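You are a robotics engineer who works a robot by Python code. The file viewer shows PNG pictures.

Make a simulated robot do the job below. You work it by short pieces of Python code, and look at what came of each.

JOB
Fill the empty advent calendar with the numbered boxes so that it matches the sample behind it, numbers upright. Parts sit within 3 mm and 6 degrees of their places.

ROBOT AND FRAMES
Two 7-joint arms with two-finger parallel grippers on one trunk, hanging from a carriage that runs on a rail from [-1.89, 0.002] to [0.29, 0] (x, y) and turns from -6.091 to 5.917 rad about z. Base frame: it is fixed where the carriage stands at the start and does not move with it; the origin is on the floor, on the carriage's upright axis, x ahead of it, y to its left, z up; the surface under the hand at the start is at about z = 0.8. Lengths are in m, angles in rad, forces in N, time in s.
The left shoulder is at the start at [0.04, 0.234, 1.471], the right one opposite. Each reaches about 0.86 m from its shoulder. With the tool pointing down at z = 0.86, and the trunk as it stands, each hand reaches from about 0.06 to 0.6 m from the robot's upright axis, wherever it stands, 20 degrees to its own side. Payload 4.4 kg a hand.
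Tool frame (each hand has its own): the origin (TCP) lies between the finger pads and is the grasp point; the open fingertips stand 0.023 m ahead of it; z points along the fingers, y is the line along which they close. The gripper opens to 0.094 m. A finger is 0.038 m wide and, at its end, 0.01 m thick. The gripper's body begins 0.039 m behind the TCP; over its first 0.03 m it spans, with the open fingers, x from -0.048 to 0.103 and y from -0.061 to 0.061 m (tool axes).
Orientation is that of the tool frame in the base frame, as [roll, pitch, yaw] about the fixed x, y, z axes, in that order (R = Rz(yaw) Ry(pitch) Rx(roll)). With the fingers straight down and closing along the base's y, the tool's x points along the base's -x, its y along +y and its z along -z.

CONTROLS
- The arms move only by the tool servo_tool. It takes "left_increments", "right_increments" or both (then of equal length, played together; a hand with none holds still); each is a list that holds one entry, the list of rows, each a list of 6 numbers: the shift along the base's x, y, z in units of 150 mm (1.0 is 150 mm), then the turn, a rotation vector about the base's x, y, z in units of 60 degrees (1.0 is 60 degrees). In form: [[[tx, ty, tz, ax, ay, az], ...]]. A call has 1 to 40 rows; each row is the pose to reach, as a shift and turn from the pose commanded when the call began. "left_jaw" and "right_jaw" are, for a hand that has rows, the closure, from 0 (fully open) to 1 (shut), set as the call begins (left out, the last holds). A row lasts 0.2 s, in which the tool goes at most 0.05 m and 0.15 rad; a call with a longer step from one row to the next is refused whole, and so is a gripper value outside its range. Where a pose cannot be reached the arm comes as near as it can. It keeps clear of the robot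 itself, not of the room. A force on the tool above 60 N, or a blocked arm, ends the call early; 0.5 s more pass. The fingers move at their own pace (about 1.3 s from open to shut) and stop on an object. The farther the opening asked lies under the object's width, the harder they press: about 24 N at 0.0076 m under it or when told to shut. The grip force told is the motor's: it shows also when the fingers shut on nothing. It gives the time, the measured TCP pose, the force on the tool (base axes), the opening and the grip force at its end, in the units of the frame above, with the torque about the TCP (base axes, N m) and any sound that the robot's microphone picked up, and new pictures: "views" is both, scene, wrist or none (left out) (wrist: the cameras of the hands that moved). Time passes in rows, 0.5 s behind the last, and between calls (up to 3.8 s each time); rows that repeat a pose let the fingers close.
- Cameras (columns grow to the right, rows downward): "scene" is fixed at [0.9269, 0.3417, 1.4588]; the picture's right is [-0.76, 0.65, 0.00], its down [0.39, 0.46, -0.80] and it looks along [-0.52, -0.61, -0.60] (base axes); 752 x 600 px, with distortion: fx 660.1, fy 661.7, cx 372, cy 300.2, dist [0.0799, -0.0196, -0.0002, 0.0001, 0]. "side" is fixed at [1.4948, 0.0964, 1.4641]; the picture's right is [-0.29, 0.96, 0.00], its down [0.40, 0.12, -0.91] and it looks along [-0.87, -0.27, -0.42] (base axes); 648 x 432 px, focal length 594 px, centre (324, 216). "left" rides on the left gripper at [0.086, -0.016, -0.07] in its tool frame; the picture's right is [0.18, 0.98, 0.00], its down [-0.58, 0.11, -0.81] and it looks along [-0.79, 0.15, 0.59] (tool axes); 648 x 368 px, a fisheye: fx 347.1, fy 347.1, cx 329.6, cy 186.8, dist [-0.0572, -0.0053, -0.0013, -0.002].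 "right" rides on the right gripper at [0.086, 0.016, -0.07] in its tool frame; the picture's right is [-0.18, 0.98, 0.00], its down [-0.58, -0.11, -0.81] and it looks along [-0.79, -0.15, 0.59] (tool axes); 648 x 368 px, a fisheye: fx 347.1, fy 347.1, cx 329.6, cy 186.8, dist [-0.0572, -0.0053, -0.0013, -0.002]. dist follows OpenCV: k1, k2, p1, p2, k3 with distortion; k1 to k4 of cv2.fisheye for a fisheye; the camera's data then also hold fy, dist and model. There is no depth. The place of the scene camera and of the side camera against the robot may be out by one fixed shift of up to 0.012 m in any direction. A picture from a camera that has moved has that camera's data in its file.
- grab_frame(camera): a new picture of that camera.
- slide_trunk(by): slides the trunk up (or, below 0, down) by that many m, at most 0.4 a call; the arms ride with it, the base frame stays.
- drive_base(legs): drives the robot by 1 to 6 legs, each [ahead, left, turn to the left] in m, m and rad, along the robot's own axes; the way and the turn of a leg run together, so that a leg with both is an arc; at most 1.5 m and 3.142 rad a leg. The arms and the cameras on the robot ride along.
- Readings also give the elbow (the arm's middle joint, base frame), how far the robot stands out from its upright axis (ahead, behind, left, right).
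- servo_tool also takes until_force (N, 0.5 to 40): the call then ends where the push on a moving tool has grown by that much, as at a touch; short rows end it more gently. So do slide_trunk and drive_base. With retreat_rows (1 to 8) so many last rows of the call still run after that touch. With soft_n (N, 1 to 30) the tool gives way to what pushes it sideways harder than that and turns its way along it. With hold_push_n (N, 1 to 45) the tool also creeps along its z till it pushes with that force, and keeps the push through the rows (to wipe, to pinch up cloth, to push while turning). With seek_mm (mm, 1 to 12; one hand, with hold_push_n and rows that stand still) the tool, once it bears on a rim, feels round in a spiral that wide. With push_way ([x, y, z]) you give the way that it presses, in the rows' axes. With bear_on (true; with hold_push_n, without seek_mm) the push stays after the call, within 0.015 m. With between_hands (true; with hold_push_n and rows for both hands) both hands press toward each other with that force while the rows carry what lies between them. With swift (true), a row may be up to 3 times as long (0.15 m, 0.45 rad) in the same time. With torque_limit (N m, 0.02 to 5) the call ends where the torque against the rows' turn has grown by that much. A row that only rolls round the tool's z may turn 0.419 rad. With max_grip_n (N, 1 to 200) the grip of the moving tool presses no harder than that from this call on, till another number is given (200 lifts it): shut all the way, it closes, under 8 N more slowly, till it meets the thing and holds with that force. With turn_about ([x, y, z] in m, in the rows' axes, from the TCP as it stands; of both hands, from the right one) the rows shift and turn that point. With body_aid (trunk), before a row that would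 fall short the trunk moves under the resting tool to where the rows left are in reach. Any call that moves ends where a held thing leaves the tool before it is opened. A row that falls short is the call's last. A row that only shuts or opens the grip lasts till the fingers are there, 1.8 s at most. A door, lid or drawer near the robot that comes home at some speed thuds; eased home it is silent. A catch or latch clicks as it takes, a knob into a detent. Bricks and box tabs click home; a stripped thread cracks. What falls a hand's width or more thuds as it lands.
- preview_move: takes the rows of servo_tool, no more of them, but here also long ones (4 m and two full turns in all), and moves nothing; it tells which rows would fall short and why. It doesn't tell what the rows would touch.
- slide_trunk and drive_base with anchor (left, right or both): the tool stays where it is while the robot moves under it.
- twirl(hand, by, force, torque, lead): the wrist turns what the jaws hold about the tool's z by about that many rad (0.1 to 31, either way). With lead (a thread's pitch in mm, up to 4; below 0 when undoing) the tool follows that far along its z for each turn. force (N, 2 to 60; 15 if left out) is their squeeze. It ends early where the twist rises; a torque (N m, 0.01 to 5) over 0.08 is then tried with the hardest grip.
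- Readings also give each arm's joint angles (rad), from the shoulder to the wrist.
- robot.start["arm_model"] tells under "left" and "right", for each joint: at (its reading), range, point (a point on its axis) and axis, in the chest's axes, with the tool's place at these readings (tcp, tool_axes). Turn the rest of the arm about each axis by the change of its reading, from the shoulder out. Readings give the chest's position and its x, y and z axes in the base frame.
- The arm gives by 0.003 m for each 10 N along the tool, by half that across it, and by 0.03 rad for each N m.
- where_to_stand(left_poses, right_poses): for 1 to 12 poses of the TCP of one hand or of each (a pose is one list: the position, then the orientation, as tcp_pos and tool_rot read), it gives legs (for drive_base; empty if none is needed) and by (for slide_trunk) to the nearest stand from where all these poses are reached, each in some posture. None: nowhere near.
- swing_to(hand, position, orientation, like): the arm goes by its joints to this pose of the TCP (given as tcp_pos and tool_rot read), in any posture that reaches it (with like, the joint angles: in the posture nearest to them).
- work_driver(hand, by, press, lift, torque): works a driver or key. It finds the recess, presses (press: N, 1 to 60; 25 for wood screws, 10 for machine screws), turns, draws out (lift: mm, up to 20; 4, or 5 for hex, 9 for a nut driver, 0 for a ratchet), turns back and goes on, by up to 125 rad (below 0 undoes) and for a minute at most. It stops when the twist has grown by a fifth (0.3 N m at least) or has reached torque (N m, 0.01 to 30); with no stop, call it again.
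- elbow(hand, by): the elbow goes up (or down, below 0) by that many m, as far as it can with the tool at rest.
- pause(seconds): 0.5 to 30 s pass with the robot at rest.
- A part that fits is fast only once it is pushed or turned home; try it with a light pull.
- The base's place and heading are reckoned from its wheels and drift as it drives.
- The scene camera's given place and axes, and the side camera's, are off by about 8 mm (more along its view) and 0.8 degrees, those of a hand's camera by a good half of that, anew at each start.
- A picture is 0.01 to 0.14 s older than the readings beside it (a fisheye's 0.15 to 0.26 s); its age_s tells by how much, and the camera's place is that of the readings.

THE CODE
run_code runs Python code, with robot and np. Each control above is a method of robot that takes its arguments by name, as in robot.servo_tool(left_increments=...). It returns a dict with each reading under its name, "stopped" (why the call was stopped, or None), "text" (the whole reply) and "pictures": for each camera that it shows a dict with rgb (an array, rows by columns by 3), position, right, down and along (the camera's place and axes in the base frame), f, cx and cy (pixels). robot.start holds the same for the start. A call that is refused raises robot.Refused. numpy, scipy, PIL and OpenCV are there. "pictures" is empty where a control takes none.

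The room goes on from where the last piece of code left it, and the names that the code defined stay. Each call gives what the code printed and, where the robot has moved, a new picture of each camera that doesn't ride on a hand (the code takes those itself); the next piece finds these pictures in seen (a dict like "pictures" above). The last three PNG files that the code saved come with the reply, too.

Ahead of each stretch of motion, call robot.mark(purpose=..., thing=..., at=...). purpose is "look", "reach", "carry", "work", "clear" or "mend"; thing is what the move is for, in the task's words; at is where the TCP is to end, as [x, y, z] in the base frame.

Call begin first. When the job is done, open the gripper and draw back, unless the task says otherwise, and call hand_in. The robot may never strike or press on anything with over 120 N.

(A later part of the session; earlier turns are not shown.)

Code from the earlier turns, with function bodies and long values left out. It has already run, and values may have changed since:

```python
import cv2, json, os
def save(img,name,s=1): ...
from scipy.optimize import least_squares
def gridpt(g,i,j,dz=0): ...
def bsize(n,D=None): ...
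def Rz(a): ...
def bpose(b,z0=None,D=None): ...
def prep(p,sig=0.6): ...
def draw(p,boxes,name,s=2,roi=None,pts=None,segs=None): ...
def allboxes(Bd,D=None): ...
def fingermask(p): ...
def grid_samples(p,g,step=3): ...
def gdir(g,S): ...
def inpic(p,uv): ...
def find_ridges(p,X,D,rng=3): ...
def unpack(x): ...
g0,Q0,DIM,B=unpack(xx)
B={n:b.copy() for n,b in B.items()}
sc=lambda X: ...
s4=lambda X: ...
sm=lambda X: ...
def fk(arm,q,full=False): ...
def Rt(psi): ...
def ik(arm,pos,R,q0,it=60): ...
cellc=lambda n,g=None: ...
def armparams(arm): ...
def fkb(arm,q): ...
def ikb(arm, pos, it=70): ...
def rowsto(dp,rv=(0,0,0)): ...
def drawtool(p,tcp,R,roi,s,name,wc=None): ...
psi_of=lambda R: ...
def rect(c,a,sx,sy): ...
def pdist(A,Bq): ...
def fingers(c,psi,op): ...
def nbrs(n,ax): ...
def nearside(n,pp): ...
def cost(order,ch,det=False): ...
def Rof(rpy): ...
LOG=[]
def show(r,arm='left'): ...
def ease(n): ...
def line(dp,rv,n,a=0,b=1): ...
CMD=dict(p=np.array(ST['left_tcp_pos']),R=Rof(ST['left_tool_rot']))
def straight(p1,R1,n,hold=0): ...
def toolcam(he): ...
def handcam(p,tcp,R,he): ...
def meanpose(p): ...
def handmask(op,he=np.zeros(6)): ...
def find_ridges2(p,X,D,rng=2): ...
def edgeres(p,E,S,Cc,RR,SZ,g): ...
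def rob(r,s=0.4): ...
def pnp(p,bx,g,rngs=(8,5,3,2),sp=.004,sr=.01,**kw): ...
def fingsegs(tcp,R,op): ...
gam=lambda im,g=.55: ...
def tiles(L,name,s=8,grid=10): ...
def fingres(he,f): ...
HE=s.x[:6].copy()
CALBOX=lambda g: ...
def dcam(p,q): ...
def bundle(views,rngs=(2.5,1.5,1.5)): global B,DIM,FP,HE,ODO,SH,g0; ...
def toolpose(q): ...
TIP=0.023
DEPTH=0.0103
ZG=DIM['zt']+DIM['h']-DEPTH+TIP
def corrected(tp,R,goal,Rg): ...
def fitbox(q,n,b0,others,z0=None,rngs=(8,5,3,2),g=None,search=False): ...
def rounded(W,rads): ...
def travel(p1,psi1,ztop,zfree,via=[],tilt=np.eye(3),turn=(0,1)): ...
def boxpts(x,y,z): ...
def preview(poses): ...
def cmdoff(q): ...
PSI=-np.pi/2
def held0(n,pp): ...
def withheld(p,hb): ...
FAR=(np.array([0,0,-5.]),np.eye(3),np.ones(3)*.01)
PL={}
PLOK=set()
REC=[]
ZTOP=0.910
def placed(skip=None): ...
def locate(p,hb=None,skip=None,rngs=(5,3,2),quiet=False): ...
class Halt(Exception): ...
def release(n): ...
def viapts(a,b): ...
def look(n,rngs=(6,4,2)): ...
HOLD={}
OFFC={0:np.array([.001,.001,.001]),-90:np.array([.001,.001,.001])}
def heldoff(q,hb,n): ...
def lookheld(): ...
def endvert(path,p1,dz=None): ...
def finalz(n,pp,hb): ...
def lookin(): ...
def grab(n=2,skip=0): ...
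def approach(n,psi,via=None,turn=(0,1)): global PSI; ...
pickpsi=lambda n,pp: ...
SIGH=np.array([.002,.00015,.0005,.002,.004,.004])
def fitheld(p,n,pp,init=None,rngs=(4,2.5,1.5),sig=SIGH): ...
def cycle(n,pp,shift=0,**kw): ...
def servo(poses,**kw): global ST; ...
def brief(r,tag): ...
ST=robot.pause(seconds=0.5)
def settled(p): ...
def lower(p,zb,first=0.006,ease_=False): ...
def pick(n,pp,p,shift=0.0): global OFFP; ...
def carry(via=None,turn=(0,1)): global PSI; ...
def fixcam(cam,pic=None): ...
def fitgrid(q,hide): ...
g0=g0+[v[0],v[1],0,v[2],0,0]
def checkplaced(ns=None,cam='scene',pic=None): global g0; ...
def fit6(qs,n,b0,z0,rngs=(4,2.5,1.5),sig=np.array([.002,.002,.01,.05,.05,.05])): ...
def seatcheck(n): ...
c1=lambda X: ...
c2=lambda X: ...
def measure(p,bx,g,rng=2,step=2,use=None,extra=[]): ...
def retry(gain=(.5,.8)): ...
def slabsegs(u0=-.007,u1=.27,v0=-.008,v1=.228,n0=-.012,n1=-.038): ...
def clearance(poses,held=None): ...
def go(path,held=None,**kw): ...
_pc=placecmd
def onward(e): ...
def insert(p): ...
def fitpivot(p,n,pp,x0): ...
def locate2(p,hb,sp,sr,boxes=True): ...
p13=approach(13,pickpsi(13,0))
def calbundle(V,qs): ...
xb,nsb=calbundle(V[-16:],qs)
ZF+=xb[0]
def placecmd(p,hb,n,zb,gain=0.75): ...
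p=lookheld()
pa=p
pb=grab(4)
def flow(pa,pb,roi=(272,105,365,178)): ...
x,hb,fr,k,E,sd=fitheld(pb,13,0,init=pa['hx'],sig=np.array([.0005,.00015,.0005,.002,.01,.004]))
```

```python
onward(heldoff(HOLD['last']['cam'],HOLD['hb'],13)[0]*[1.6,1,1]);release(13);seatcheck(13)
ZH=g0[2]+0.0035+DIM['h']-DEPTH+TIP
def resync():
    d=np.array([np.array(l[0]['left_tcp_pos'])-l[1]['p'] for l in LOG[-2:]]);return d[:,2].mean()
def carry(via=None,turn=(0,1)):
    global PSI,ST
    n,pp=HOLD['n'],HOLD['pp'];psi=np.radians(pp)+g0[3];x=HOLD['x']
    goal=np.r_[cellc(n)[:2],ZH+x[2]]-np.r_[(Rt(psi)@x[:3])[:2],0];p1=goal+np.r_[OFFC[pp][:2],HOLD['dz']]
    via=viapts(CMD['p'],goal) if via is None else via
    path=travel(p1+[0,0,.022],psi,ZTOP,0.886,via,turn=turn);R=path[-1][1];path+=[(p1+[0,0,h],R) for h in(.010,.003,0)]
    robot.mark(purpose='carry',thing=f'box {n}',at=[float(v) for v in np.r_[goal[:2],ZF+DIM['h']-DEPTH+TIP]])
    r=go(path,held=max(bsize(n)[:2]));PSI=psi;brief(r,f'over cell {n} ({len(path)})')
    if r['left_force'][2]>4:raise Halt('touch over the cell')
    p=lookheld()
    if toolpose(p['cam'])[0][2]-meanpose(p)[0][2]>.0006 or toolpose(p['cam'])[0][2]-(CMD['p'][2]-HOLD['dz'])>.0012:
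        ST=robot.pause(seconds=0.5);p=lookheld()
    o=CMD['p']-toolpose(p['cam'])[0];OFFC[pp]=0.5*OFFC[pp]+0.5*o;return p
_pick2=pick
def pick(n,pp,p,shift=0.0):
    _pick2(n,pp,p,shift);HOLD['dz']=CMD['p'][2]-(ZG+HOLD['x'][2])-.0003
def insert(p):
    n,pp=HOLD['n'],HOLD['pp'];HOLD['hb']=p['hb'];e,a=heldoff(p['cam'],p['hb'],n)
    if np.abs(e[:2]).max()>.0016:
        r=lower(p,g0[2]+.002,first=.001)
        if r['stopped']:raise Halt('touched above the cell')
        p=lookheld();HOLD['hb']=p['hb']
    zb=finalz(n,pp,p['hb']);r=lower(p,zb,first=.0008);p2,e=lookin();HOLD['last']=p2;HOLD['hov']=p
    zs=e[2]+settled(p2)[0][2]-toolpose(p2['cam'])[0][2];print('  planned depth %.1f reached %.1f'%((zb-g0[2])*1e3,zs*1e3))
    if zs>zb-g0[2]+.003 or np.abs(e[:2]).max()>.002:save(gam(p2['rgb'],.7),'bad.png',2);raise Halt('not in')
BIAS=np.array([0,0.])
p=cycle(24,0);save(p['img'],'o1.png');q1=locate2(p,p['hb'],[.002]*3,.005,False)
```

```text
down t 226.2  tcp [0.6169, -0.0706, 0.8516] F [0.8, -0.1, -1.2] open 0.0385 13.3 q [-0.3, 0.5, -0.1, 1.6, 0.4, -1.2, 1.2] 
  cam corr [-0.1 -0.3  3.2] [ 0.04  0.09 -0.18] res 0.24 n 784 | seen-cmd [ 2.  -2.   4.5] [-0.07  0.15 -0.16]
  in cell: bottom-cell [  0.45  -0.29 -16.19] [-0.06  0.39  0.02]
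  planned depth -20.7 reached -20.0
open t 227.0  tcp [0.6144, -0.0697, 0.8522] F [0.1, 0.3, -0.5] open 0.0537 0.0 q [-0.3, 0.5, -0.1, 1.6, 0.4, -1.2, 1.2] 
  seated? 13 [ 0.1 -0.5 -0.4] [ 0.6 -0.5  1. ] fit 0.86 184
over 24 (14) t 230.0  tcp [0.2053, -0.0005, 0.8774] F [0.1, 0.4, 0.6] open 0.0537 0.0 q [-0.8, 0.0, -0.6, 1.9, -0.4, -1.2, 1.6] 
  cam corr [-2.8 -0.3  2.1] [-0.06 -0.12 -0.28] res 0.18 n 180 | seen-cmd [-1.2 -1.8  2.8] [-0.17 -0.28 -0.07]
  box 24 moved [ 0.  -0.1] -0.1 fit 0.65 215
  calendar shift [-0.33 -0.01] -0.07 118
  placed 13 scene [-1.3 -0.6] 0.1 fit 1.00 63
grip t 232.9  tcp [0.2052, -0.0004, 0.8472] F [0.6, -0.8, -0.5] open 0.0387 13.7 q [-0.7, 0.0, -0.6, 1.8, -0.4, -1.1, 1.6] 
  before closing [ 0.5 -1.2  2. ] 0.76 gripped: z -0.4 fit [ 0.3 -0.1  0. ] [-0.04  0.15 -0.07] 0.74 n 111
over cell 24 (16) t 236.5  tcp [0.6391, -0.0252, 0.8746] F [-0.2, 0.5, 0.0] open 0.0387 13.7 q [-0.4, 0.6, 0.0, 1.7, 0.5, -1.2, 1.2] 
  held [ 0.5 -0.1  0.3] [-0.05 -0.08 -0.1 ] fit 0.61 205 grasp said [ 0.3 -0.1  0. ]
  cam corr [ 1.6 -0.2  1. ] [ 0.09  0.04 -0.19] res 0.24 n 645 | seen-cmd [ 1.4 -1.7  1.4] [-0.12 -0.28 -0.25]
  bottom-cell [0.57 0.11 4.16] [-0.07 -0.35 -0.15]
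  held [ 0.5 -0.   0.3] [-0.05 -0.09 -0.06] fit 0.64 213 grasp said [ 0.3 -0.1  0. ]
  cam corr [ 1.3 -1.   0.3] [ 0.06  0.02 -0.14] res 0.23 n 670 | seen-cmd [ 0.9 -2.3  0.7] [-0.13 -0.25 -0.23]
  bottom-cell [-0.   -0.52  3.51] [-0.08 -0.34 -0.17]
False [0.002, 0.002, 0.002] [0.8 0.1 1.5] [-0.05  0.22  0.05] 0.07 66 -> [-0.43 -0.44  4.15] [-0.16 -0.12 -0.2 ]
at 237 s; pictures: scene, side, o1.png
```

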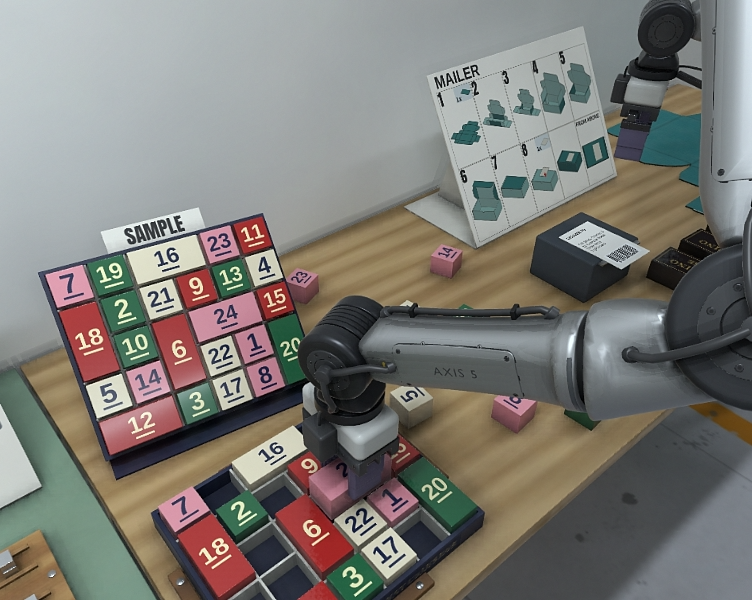

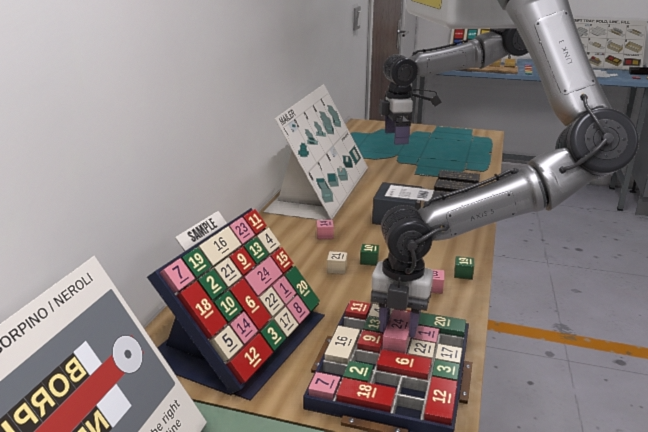

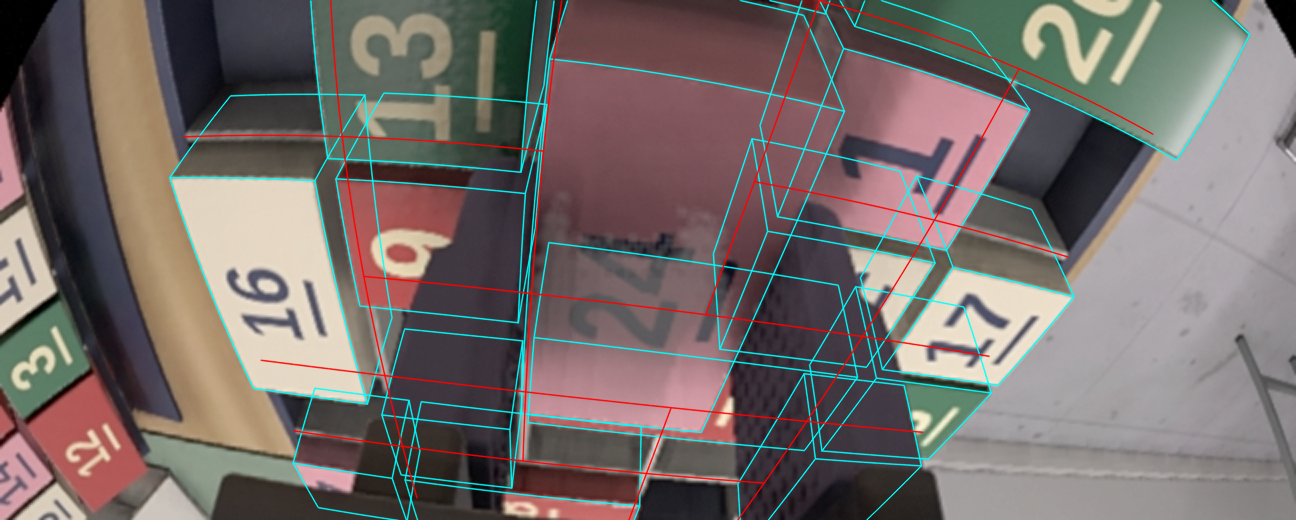

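```python
wall=(gridpt(g0,3,2.5,-.011),Rz(g0[3]),np.array([.28,.235,.025]))
qs=fixcam('scene')
for n in(13,9,16,1,22,17,20,2,18,7,6,3):
    b,fr,k=fitbox(p['cam'],n,PL[n],placed(n)+[wall],z0=ZF,rngs=(3,1.5));b2,fr2,k2=fitbox(qs,n,PL[n],placed(n)+[wall],z0=ZF,rngs=(2,1.5))
    print(n,'model',((PL[n]-np.r_[cellc(n)[:2],0])[:2]*1e3).round(1),'hand',((b[:2]-cellc(n)[:2])*1e3).round(1),'%.2f %d'%(fr,k),'scene',((b2[:2]-cellc(n)[:2])*1e3).round(1),'%.2f %d'%(fr2,k2))
print(fitgrid(qs,placed()))
tp,R=toolpose(p['cam']);hb=p['hb']
draw(dict(p['cam'],rgb=gam(p['rgb'],.7)),[(tp+R@hb[0],R@hb[1],hb[2]),(*bpose(PL[13],ZF),bsize(13))],'o1.png',4.5,(120,0,470,240),pts=p['E'][:,4:6])
draw(qs,[(tp+R@hb[0],R@hb[1],hb[2])],'o2.png',10,(280,440,420,540))
```

```text
13 model [-1.3 -0.6] hand [-0.6 -0.6] 1.00 122 scene [-2.3 -1.4] 0.67 24
9 model [-0.9  0.6] hand [-0.6  0.3] 0.99 71 scene [-1.2  0.2] 0.94 47
16 model [-0.2  0.3] hand [-0.4  0.3] 0.99 182 scene [-0.6  0. ] 0.99 96
1 model [0.6 0.5] hand [0.6 0.7] 0.94 120 scene [0.2 0.9] 1.00 70
22 model [ 0.1 -0. ] hand [ 0.3 -0.1] 1.00 32 scene [-0.1  0.1] 0.99 74
17 model [0.1 0.1] hand [0.2 0.1] 0.98 107 scene [-0.1  0.1] 0.99 79
20 model [0.8 0.7] hand [0.7 0.1] 0.94 125 scene [0.3 0.7] 0.97 108
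2 model [-0.2 -0.6] hand [-0.2 -0.6] 0.00 0 scene [-0.7 -0.8] 1.00 74
18 model [-0.9  0.5] hand [-1.5  0.3] 1.00 34 scene [-1.1  0.5] 0.97 119
7 model [-0.9  0.6] hand [-1.5  0.7] 1.00 19 scene [-1.2  0.4] 0.96 74
6 model [-0.4 -0.5] hand [-0.1 -0.5] 0.94 47 scene [-0.7 -0.8] 1.00 117
3 model [-0.7  0.1] hand [-0.6 -0.3] 1.00 38 scene [-0.9  0.3] 1.00 67
(array([-0.00032115, -0.00000417, -0.00114963]), 98)
at 237 s; pictures: o1.png, o2.png
```

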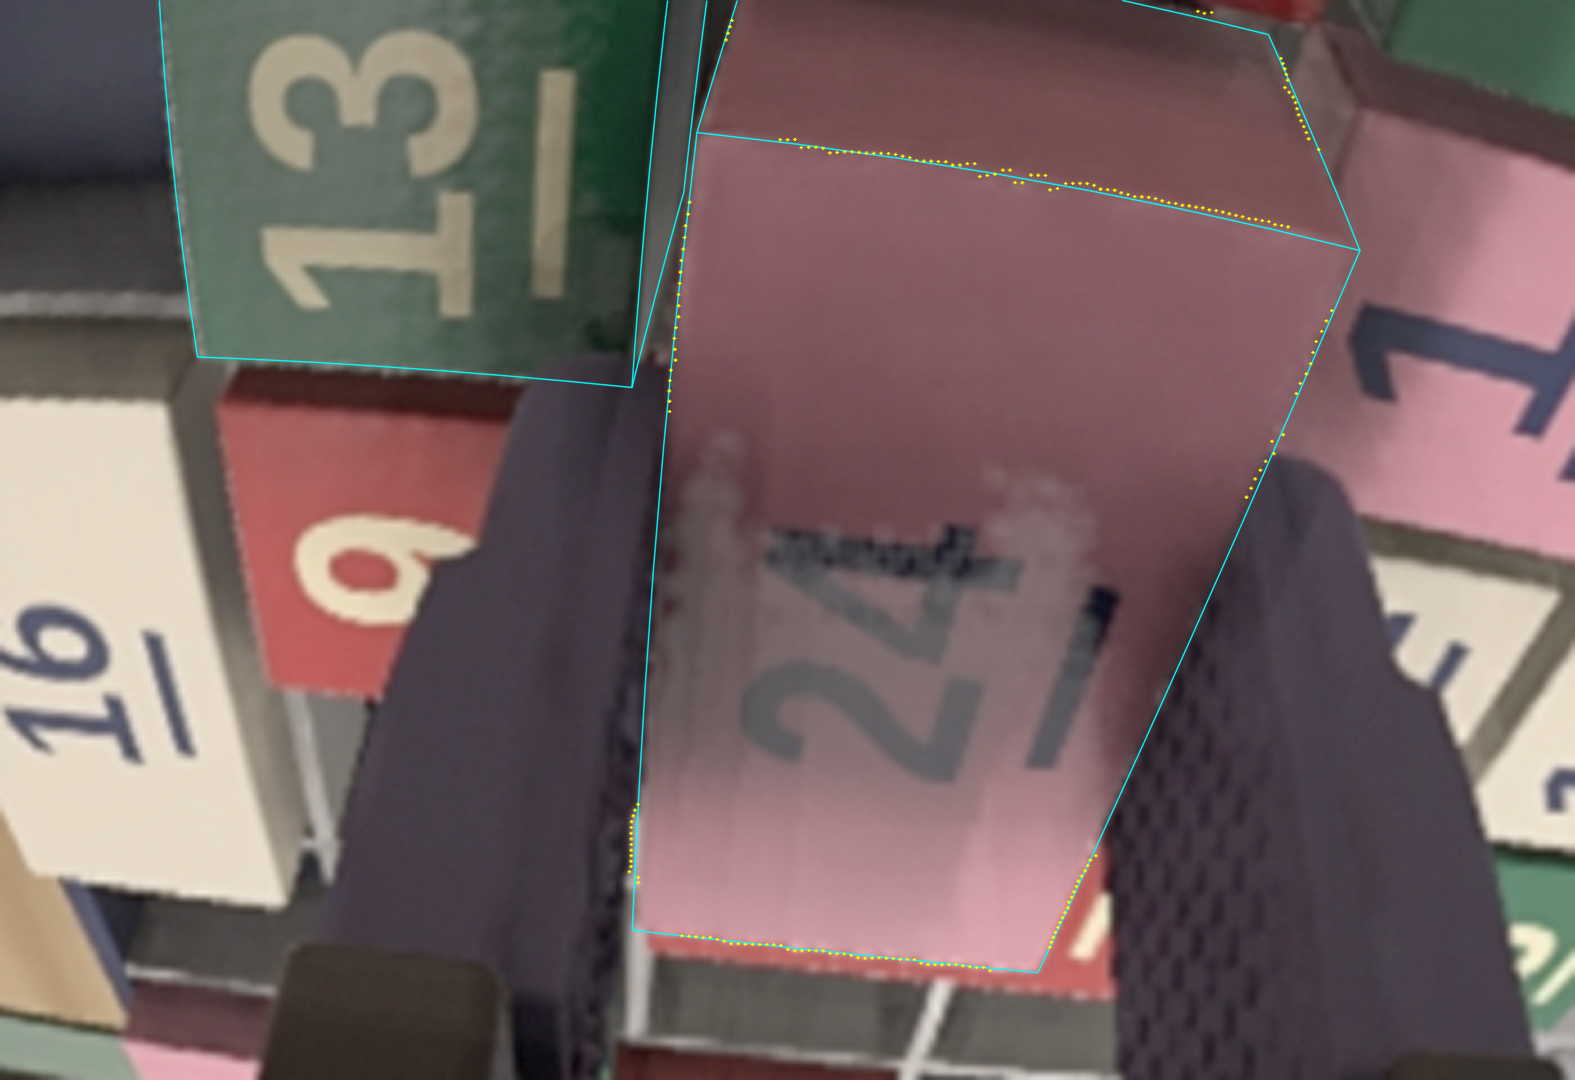

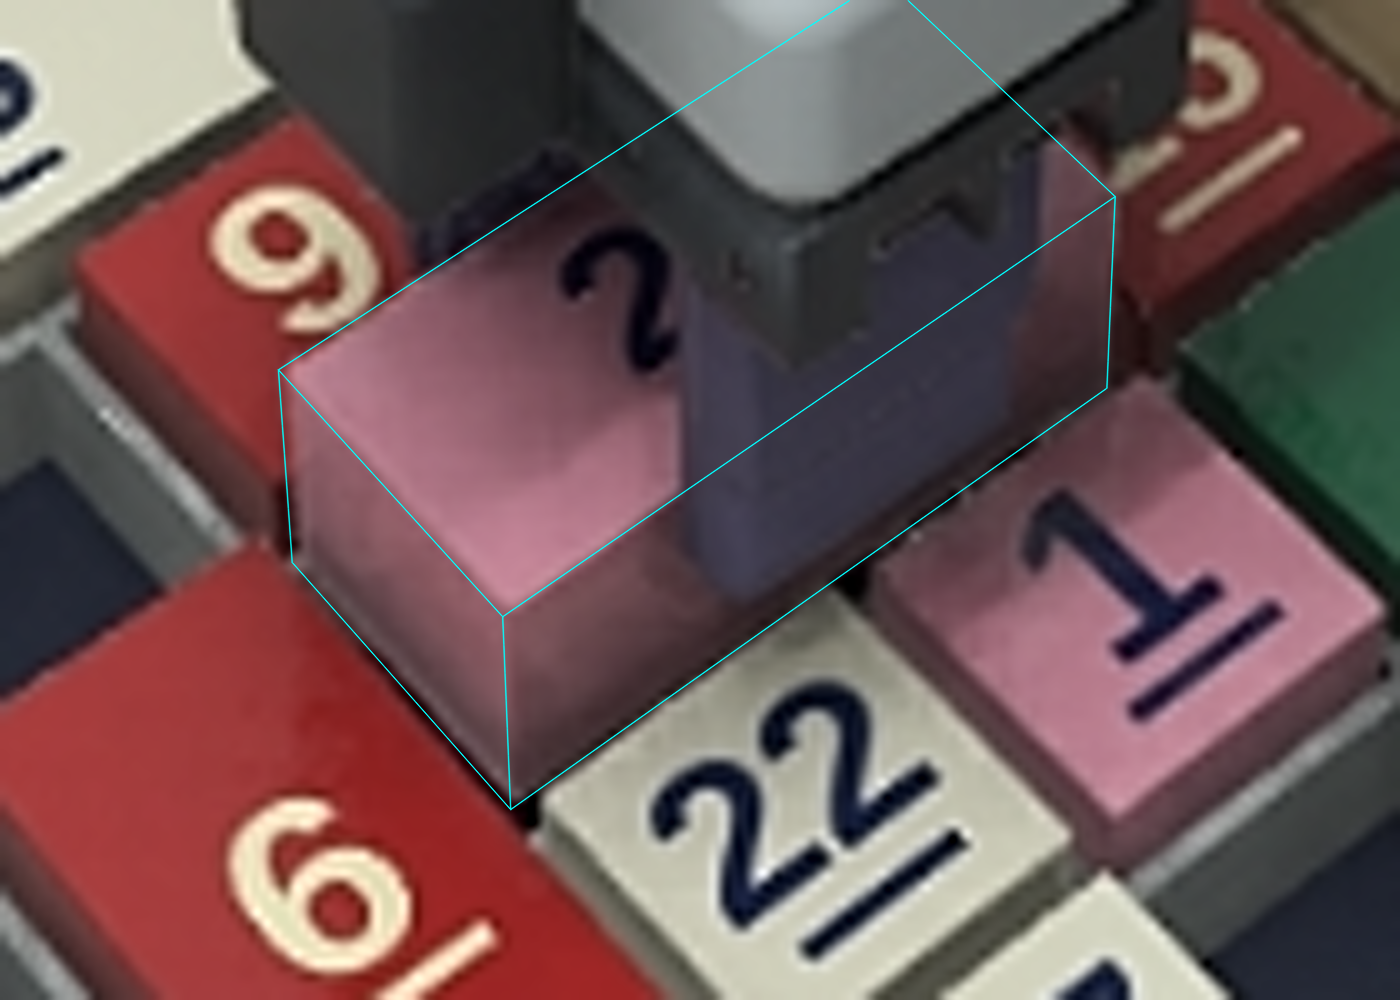

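```python
def syncgrid(qs):
    """follow the calendar by its boxes and ridges in the scene picture"""
    global g0
    ns=sorted(PLOK);bx=[(*bpose(PL[n],ZF),bsize(n)) for n in ns];E,S=measure(qs,bx,g0,1.5,extra=[wall]+[(*bpose(PL[n],ZF),bsize(n)) for n in PL if n not in PLOK]+armboxes())
    _,S=measure(qs,[FAR]+placed()+armboxes(),g0,1.5,use=[0]);A=[np.array([b[k] for b in bx]) for k in range(3)];c0=np.r_[g0[:2],0]
    def f(v):
        Z=Rz(v[2]);return np.r_[rob(edgeres(qs,E,S,(A[0]-c0)@Z.T+c0+[v[0],v[1],0],Z@A[1],A[2],g0+[v[0],v[1],0,v[2],0,0]),.25),v/[.002,.002,.01]]
    v=least_squares(f,np.zeros(3),x_scale=[.001,.001,.005]).x
    if len(E)>300:
        old=g0.copy();g0=g0+[v[0],v[1],0,v[2],0,0]
        for n in PL:PL[n]=PL[n]+np.r_[(cellc(n)-cellc(n,old))[:2],v[2]]
    print('  calendar shift',(v[:2]*1e3).round(2),np.degrees(v[2]).round(2),len(E),len(S))
def armboxes():
    tp=np.array(ST['left_tcp_pos']);R=Rof(ST['left_tool_rot']);o=ST['left_opening']
    out=[(tp+R@[0,s*(o/2+.0075),-.008],R,np.array([.041,.017,.066])) for s in(-1,1)]+[(tp+R@[-.007,0,-.075],R,np.array([.088,.115,.076])),(tp+R@[0,0,-.16],R,np.array([.11,.11,.11])),(tp+R@[.07,-.016,-.08],R,np.array([.075,.04,.055]))]
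    w=tp+R@[0,0,-.162];el=np.array(ST['left_elbow']);d=(el-w);L=np.linalg.norm(d);d/=L;s=np.cross(d,[0,0,1]);s/=np.linalg.norm(s)
    return out+[((w+el)/2+d*.03,np.c_[d,s,np.cross(d,s)],np.array([L+.08,.11,.11]))]
def checkplaced(ns=None):
    q=fixcam('scene');syncgrid(q)
    for n in (ns or [m for m in PL if m not in PLOK]):
        b,fr,k=fitbox(q,n,PL[n],placed(n)+[wall]+armboxes(),z0=ZF,rngs=(2.5,1.5))
        print('  placed',n,((b[:2]-cellc(n)[:2])*1e3).round(1),round(np.degrees(b[2]-g0[3]),1),'fit %.2f %d'%(fr,k))
        if fr>.8 and k>35 and np.abs(b[:2]-cellc(n)[:2]).max()<.0015:PL[n]=b;PLOK.add(n)
    return q
def sceneheld(p):
    qs=fixcam('scene');tp,R=toolpose(p['cam']);hb=p['hb'];c,Rb,sz=tp+R@hb[0],R@hb[1],hb[2];v=np.zeros(3)
    for rng in(2,1.5):
        E,_=measure(qs,[(c+v,Rb,sz)],g0,rng,step=1.5,extra=placed()+armboxes())
        s=least_squares(lambda v:np.r_[rob(edgeres(qs,E,np.zeros((0,6)),(c+v)[None],Rb[None],sz[None],g0))/3,v/[.003,.003,.0003]],v,x_scale=.001);v=s.x
    sd=np.sqrt(np.diag(np.linalg.inv(s.jac.T@s.jac)));print('  scene says held is off the hand estimate by',(v*1e3).round(2),'sd',(sd*1e3).round(2),len(E));return v,sd
PLOK.discard(13);syncgrid(qs);PL[13][:2]=cellc(13)[:2]+[-.0008,-.0006];PLOK.add(13)
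p=lookheld();v,sd=sceneheld(p)
```

```text
calendar shift [-0.31 -0.03] -0.05 908 103
  held [ 0.5 -0.   0.3] [-0.05 -0.11 -0.06] fit 0.69 214 grasp said [ 0.3 -0.1  0. ]
  cam corr [ 1.  -0.9  0.3] [ 0.05  0.02 -0.2 ] res 0.23 n 668 | seen-cmd [ 0.5 -2.3  0.7] [-0.14 -0.26 -0.29]
  bottom-cell [-0.03 -0.5   3.51] [-0.09 -0.37 -0.19]
  scene says held is off the hand estimate by [-0.21  0.29 -0.01] sd [0.31 0.53 0.3 ] 58
at 237 s; pictures: none, as the robot has not moved
```

```python
insert(p);release(24);ps=seatcheck(24)
p=cycle(5,-90);save(p['img'],'o1.png');v,sd=sceneheld(p)
```

```text
down t 238.1  tcp [0.6403, -0.0242, 0.8627] F [-0.2, 0.1, -0.4] open 0.0387 13.7 q [-0.4, 0.6, -0.0, 1.6, 0.5, -1.2, 1.2] 
  cam corr [ 0.4 -0.4  2.6] [ 0.04  0.06 -0.2 ] res 0.20 n 662 | seen-cmd [ 1.3 -1.9  2.6] [0.11 0.02 0.02]
  in cell: bottom-cell [ 0.55  0.4  -6.27] [0.2  0.06 0.28]
  planned depth -8.8 reached -9.0
open t 238.8  tcp [0.6405, -0.0242, 0.8629] F [-0.1, 0.2, 0.8] open 0.0539 0.0 q [-0.4, 0.6, -0.0, 1.6, 0.5, -1.2, 1.2] 
  seated? 24 [-0.2  0.2 -0.4] [-0.1 -0.5  0.7] fit 0.81 283
over 5 (9) t 240.8  tcp [0.4971, -0.0801, 0.8767] F [0.9, 1.1, -0.2] open 0.0539 0.0 q [-0.4, 0.4, -0.2, 1.9, 0.2, -1.3, 1.4] 
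  cam corr [-0.2 -1.5  2. ] [ 0.31 -0.12 -0.01] res 0.22 n 326 | seen-cmd [ 1.1 -1.8  3. ] [ 0.36 -0.21  0.19]
  box 5 moved [ 0.8 -0.1] 0.2 fit 0.82 249
  calendar shift [-0.01 -0.02] -0.0 1212 111
  placed 24 [-0.6  0.3] 0.5 fit 0.99 107
grip t 243.6  tcp [0.4955, -0.0824, 0.8462] F [-0.6, 0.6, 0.4] open 0.0386 13.3 q [-0.4, 0.4, -0.2, 1.7, 0.2, -1.3, 1.3] 
  before closing [0.5 0.5 2. ] 0.69 gripped: z -0.3 fit [ 0.5  0.1 -1. ] [-0.01 -0.21 -0.09] 0.78 n 112
over cell 5 (17) t 247.4  tcp [0.7951, 0.019, 0.8746] F [0.9, -0.6, -0.3] open 0.0386 12.9 q [-0.2, 1.0, -0.4, 1.3, 1.1, -0.9, -0.5] 
  held [ 0.5  0.1 -0.9] [-0.01 -0.07 -0.12] fit 0.59 200 grasp said [ 0.5  0.1 -1. ]
  cam corr [ 0.7 -0.3  0.9] [ 0.06 -0.02 -0.25] res 0.21 n 909 | seen-cmd [ 1.4 -1.5  1. ] [-0.1   0.13 -0.04]
  bottom-cell [-0.01  0.31  4.89] [-0.17  0.12  0.08]
  held [ 0.8  0.1 -1.1] [-0.02 -0.12 -0.13] fit 0.62 196 grasp said [ 0.5  0.1 -1. ]
  cam corr [ 0.8 -0.8 -0.3] [ 0.04 -0.02 -0.24] res 0.24 n 908 | seen-cmd [ 1.3 -1.6 -0.1] [-0.11  0.13 -0.02]
  bottom-cell [-0.08  0.46  4.01] [-0.23  0.12  0.11]
  scene says held is off the hand estimate by [0. 0. 0.] sd [3.  3.  0.3] 0
at 248 s; pictures: scene, side, o1.png
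```

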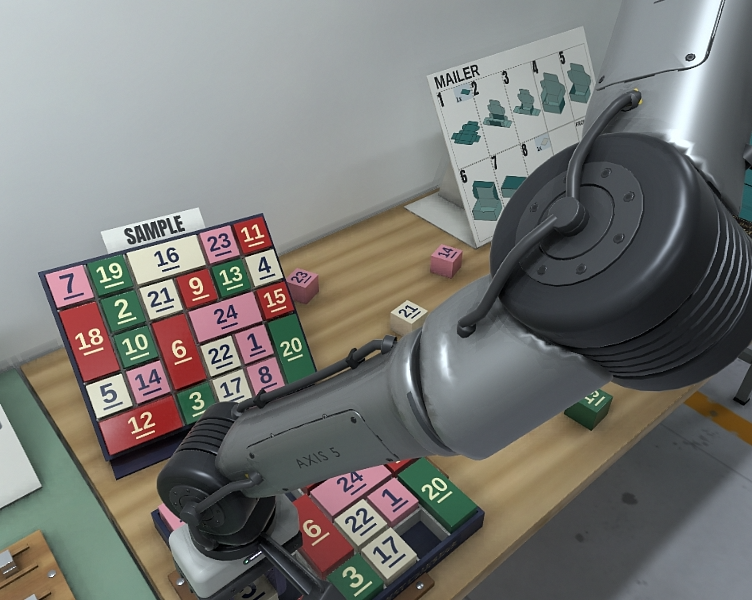

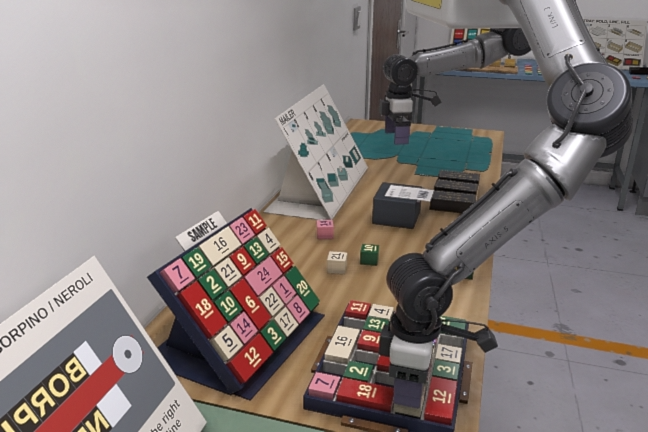

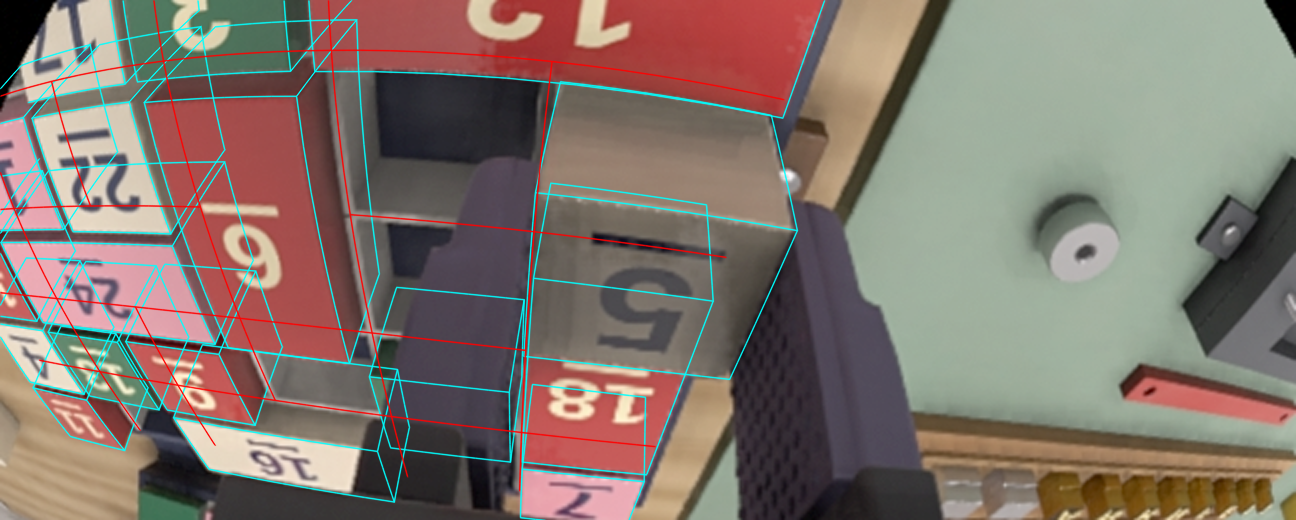

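```python
SIGH[:]=[.00012,.00015,.00012,.002,.002,.004];p=lookheld();insert(p);release(5);ps=seatcheck(5)
for pp in(0,-90):
    g1=np.r_[B[23][:2],ZG];print(pp,np.degrees(pickpsi(23,pp)),clearance([(g1+[0,0,h],Rt(pickpsi(23,pp))) for h in(0,.015,.03,.05,.065)]))
    for via in([np.array([0.44,-0.14])],[np.array([0.43,-0.14]),np.array([0.43,-0.33])]):
        path=travel(g1+[0,0,.038],pickpsi(23,pp),.898,.87,via);print('  ',len(path),clearance(path),preview(path))
```

```text
held [ 0.6  0.1 -1. ] [-0.01 -0.16 -0.15] fit 0.57 195 grasp said [ 0.5  0.1 -1. ]
  cam corr [ 0.8 -0.8 -0.3] [ 0.04 -0.02 -0.23] res 0.24 n 906 | seen-cmd [ 1.3 -1.6 -0. ] [-0.11  0.13 -0.02]
  bottom-cell [-0.1   0.27  3.93] [-0.28  0.12  0.14]
down t 249.6  tcp [0.7954, 0.0172, 0.8501] F [0.2, 0.5, -0.3] open 0.0386 13.6 q [-0.2, 0.9, -0.4, 1.2, 1.1, -0.8, -0.6] 
  cam corr [ 0.8 -0.2 -0.2] [ 0.03  0.02 -0.19] res 0.25 n 790 | seen-cmd [ 1.2 -2.1  0.5] [-0.21  0.26  0.09]
  in cell: bottom-cell [ -0.25  -0.55 -19.97] [-0.26  0.2   0.13]
  planned depth -20.6 reached -20.2
open t 250.3  tcp [0.7954, 0.0172, 0.8501] F [-0.1, -0.4, -0.9] open 0.0539 0.0 q [-0.2, 0.9, -0.4, 1.2, 1.1, -0.8, -0.6] 
  seated? 5 [-0.3 -0.9  0. ] [-0.9  0.4 -0.5] fit 0.97 170
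0 23.09334405974591 [0.026 0.318 0.207 0.031]
   17 [0.023 0.225 0.2   0.031] every row is in reach
   17 [0.027 0.214 0.182 0.031] every row is in reach
-90 -66.90665594025408 [0.019 0.281 0.232 0.049]
   17 [0.011 0.263 0.236 0.049] every row is in reach
   17 [0.019 0.248 0.222 0.049] every row is in reach
at 250 s; pictures: scene, side
```

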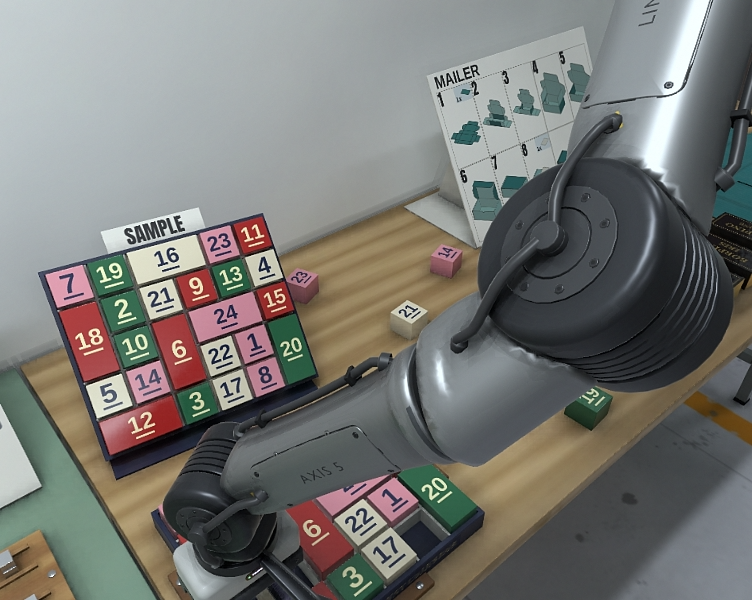

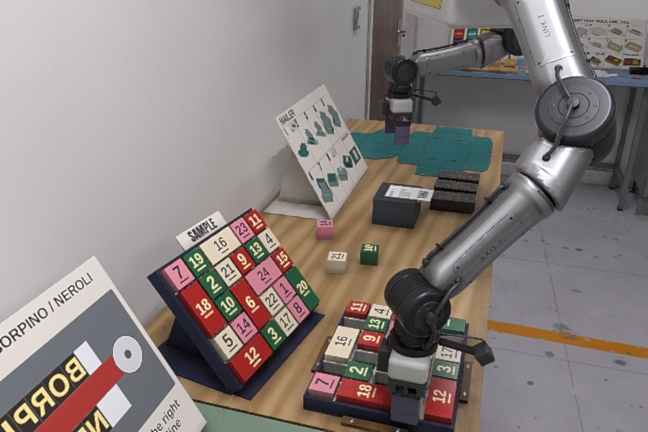

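```python
import warnings;warnings.filterwarnings('ignore')
VIA=[np.array([0.43,-0.14]),np.array([0.43,-0.33])]
p=approach(23,pickpsi(23,-90),via=VIA);checkplaced();draw(p['cam'],allboxes(B),'o2.png',2);print(ST['left_elbow'])
pick(23,-90,p);p=carry(via=[np.array([0.435,-0.33]),np.array([0.44,-0.14])]);save(p['img'],'o1.png');v,sd=sceneheld(p)
```

```text
clearance [0.019 0.247 0.222 0.051]
over 23 (19) t 254.3  tcp [0.4561, -0.3812, 0.8759] F [-0.5, 0.3, 0.2] open 0.0539 0.1 q [0.4, 0.1, -0.6, 1.1, 0.3, -1.4, 0.4] 
  cam corr [0. 0. 0.] [0. 0. 0.] res nan n 0 | seen-cmd [ 1.3 -1.4  0. ] [0.15 0.03 0.04]
  box 23 moved [-0.1  3.4] -0.5 fit 0.60 248
  calendar shift [ 0.   -0.06] -0.01 1315 94
  placed 5 [-0.5 -0.7] 0.1 fit 1.00 36
[0.4611, -0.0661, 1.13]
  clearance [0.026 0.278 0.232 0.054]
grip t 257.1  tcp [0.454, -0.3767, 0.8456] F [-0.5, 1.1, -0.6] open 0.0386 13.9 q [0.4, 0.1, -0.6, 1.0, 0.3, -1.3, 0.4] 
  before closing [-0.9  0.8  0.3] 0.56 gripped: z 0.6 fit [-1.2  0.1  0.5] [-0.   -0.08 -0.15] 0.79 n 0
  clearance [0.019 0.261 0.227 0.054]
over cell 23 (15) t 260.6  tcp [0.6155, -0.1133, 0.8736] F [-0.4, 0.2, 0.8] open 0.0386 13.6 q [-0.1, 0.8, -0.5, 1.6, 0.6, -1.2, 0.0] 
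  held [-1.3  0.1  0.4] [ 0.   -0.09 -0.16] fit 0.35 96 grasp said [-1.2  0.1  0.5]
  cam corr [ 0.6 -1.   1.1] [-0.05 -0.01 -0.13] res 0.24 n 703 | seen-cmd [ 1.1 -2.2  0.5] [-0.19  0.26  0.13]
  bottom-cell [-0.39 -0.81  3.5 ] [-0.29  0.26  0.28]
Traceback (most recent call last):
  File "code71", line 5, in <module>
    pick(23,-90,p);p=carry(via=[np.array([0.435,-0.33]),np.array([0.44,-0.14])]);save(p['img'],'o1.png');v,sd=sceneheld(p)
                     ~~~~~^^^^^^^^^^^^^^^^^^^^^^^^^^^^^^^^^^^^^^^^^^^^^^^^^^^^^^
  File "code66", line 15, in carry
    p=lookheld()
  File "code31", line 33, in lookheld
    if fr<.5 or p['res'][0]>.45 or np.abs(e[:2]).max()>.005 or np.abs(a).max()>2.5:save(p['img'],'bad.png');raise Halt('poor fit over the cell')
                                                                                                            ^^^^^^^^^^^^^^^^^^^^^^^^^^^^^^^^^^^^
Halt: poor fit over the cell
at 261 s; pictures: scene, side, o2.png, bad.png
```

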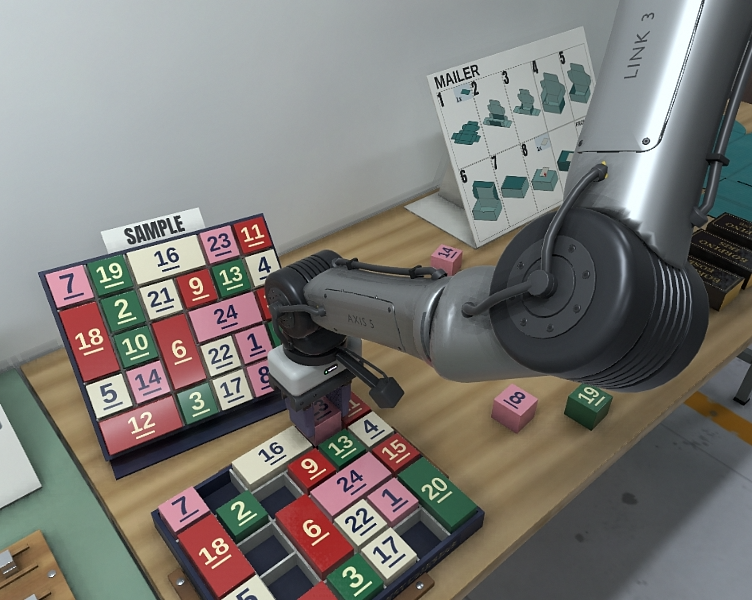

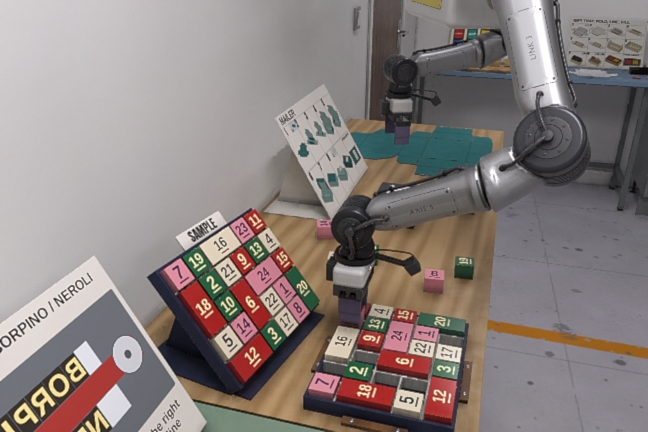

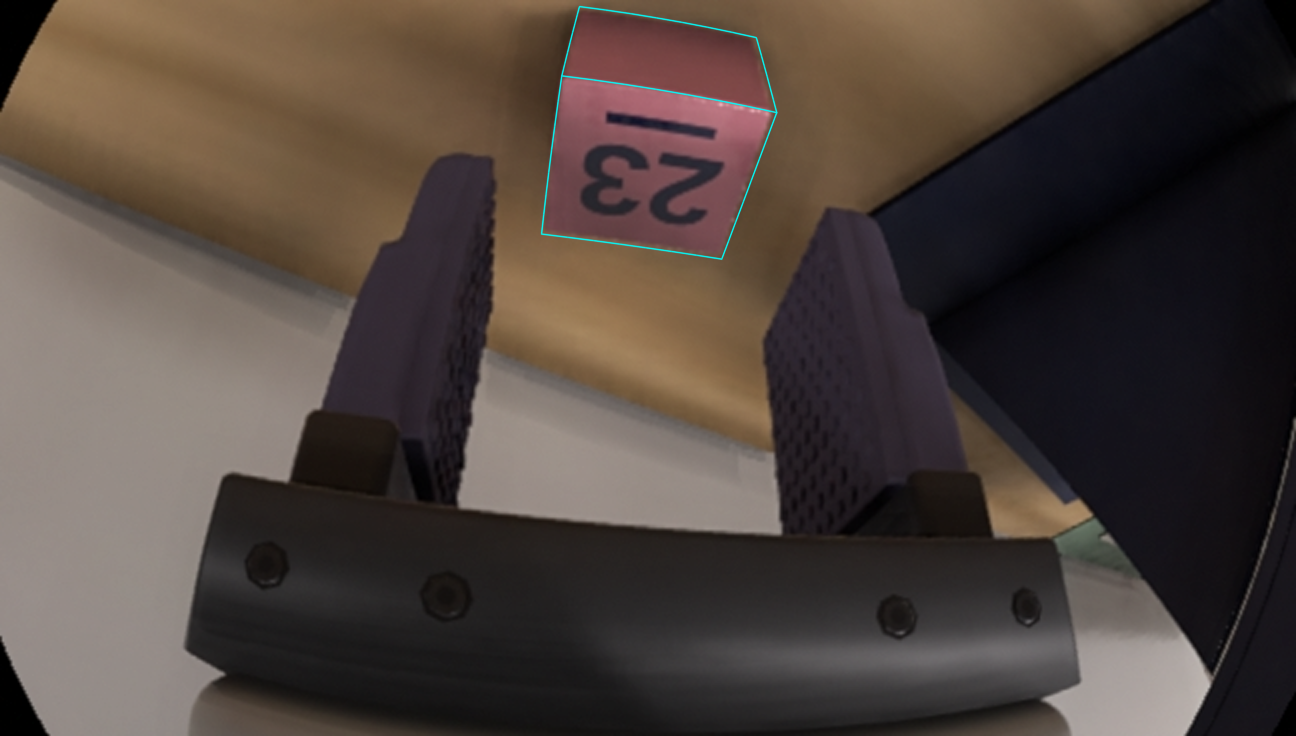

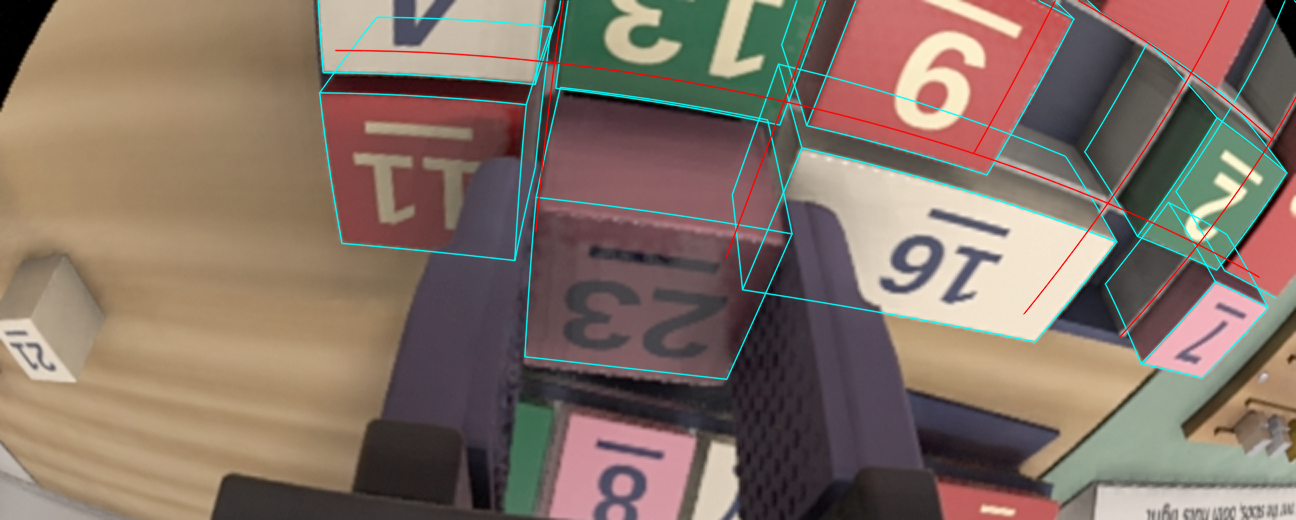

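```python
pg=[a for a in REC if a['tcp'][1]<-.3 and a['op']<.045][-1];pb=grab(4);prep(pb)
print(flow(pg,pb,(278,118,366,180)))
t=toolcam(HE);c0,Rb=held0(23,-90)
outs=[]
for a in(pg,pb):
    for xi in(-.0012,-.003):
        x,hb,fr,k,E,sd=fitheld(a,23,-90,init=np.array([xi,0,.0005,0,0,0]),rngs=(5,3,1.5),sig=np.array([.002,.00015,.0007,.002,.003,.004]));print((x[:3]*1e3).round(2),np.degrees(x[3:]).round(2),fr,k)
    outs.append(draw(dict(t,rgb=gam(a['rgb'],.6)),[hb],None,5,(250,30,410,200),pts=E[:,4:6]))
save(np.hstack(outs),'c.png')
```

```text
(np.float64(-0.18874289095401764), np.float64(-0.2673804759979248), np.float32(0.8600301))
[-3.28 -0.01  0.24] [ 0.01  0.02 -0.22] 0.7135678391959799 199
[-3.32 -0.01  0.25] [ 0.01  0.07 -0.23] 0.7121212121212122 198
[-0.12  0.18 -2.49] [-0.01  0.05 -0.09] 0.9651741293532339 201
[-2.69  0.08 -0.75] [-0.01  0.14 -0.14] 0.8125 192
at 261 s; pictures: c.png
```

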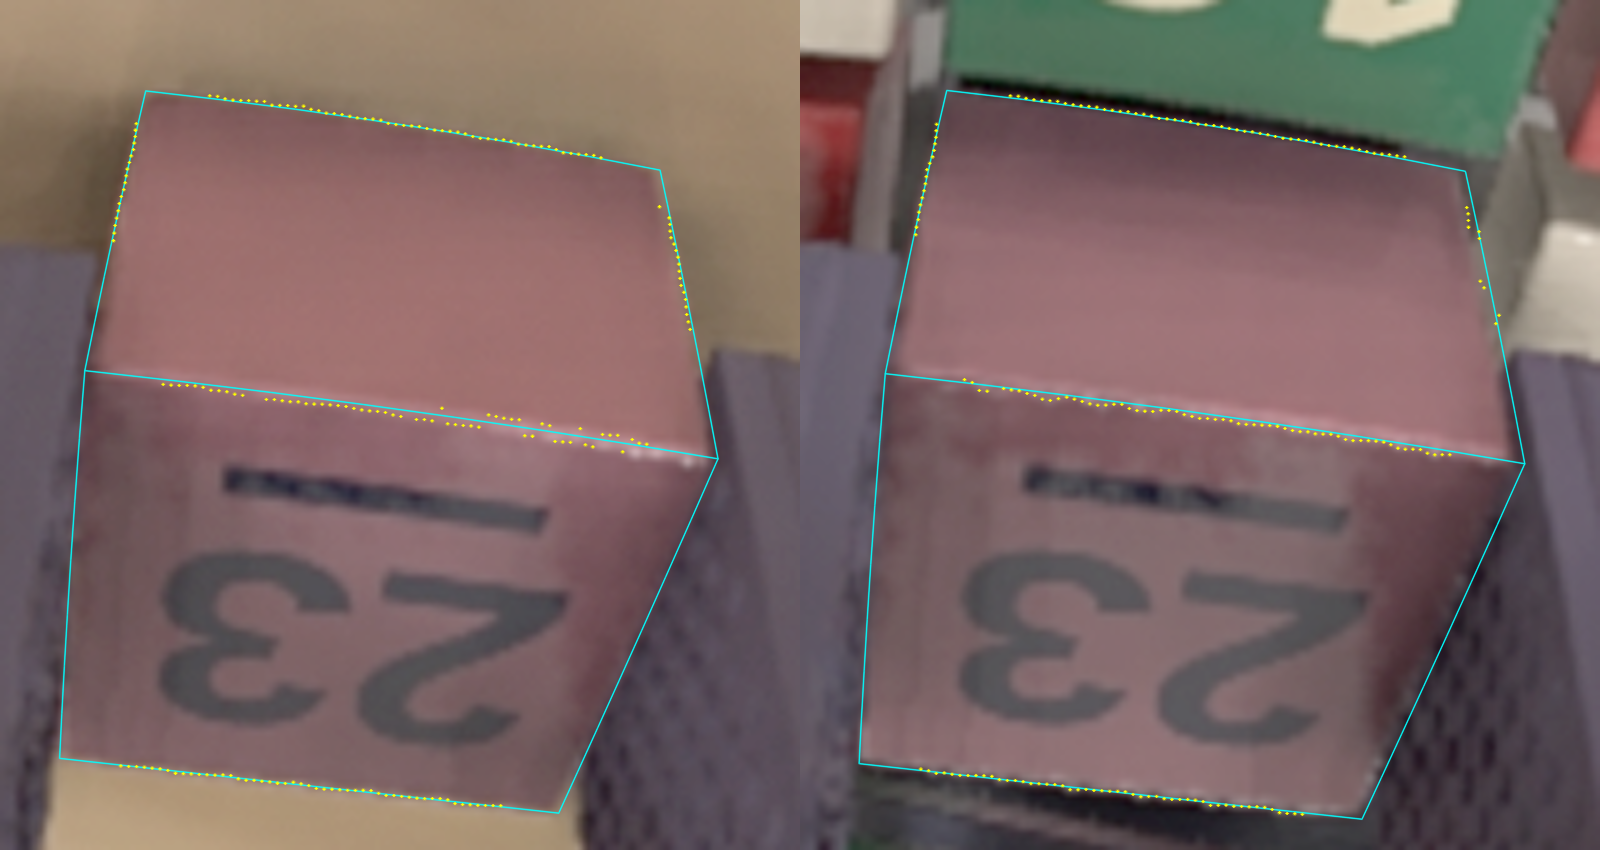

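```python
HOLD['x']=np.array([-.0031,.0001,-.0001,0,0,-.003]);ST=robot.pause(seconds=0.5);p=lookheld();v,sd=sceneheld(p)
tp,R=toolpose(p['cam']);hb=p['hb'];draw(fixcam('scene'),[(tp+R@hb[0],R@hb[1],hb[2])],'o2.png',12,(280,380,370,470))
```

```text
held [-3.2  0.1 -0.3] [-0.    0.04 -0.14] fit 0.85 196 grasp said [-3.1  0.1 -0.1]
  cam corr [ 0.1 -0.5  0.4] [-0.08 -0.01 -0.11] res 0.24 n 710 | seen-cmd [ 0.6 -1.8 -0. ] [-0.23  0.27  0.15]
  bottom-cell [-1.01 -2.28  3.62] [-0.19  0.27  0.29]
  scene says held is off the hand estimate by [-0.21 -0.39  0.  ] sd [0.81 0.46 0.3 ] 29
at 261 s; pictures: scene, side, o2.png
```

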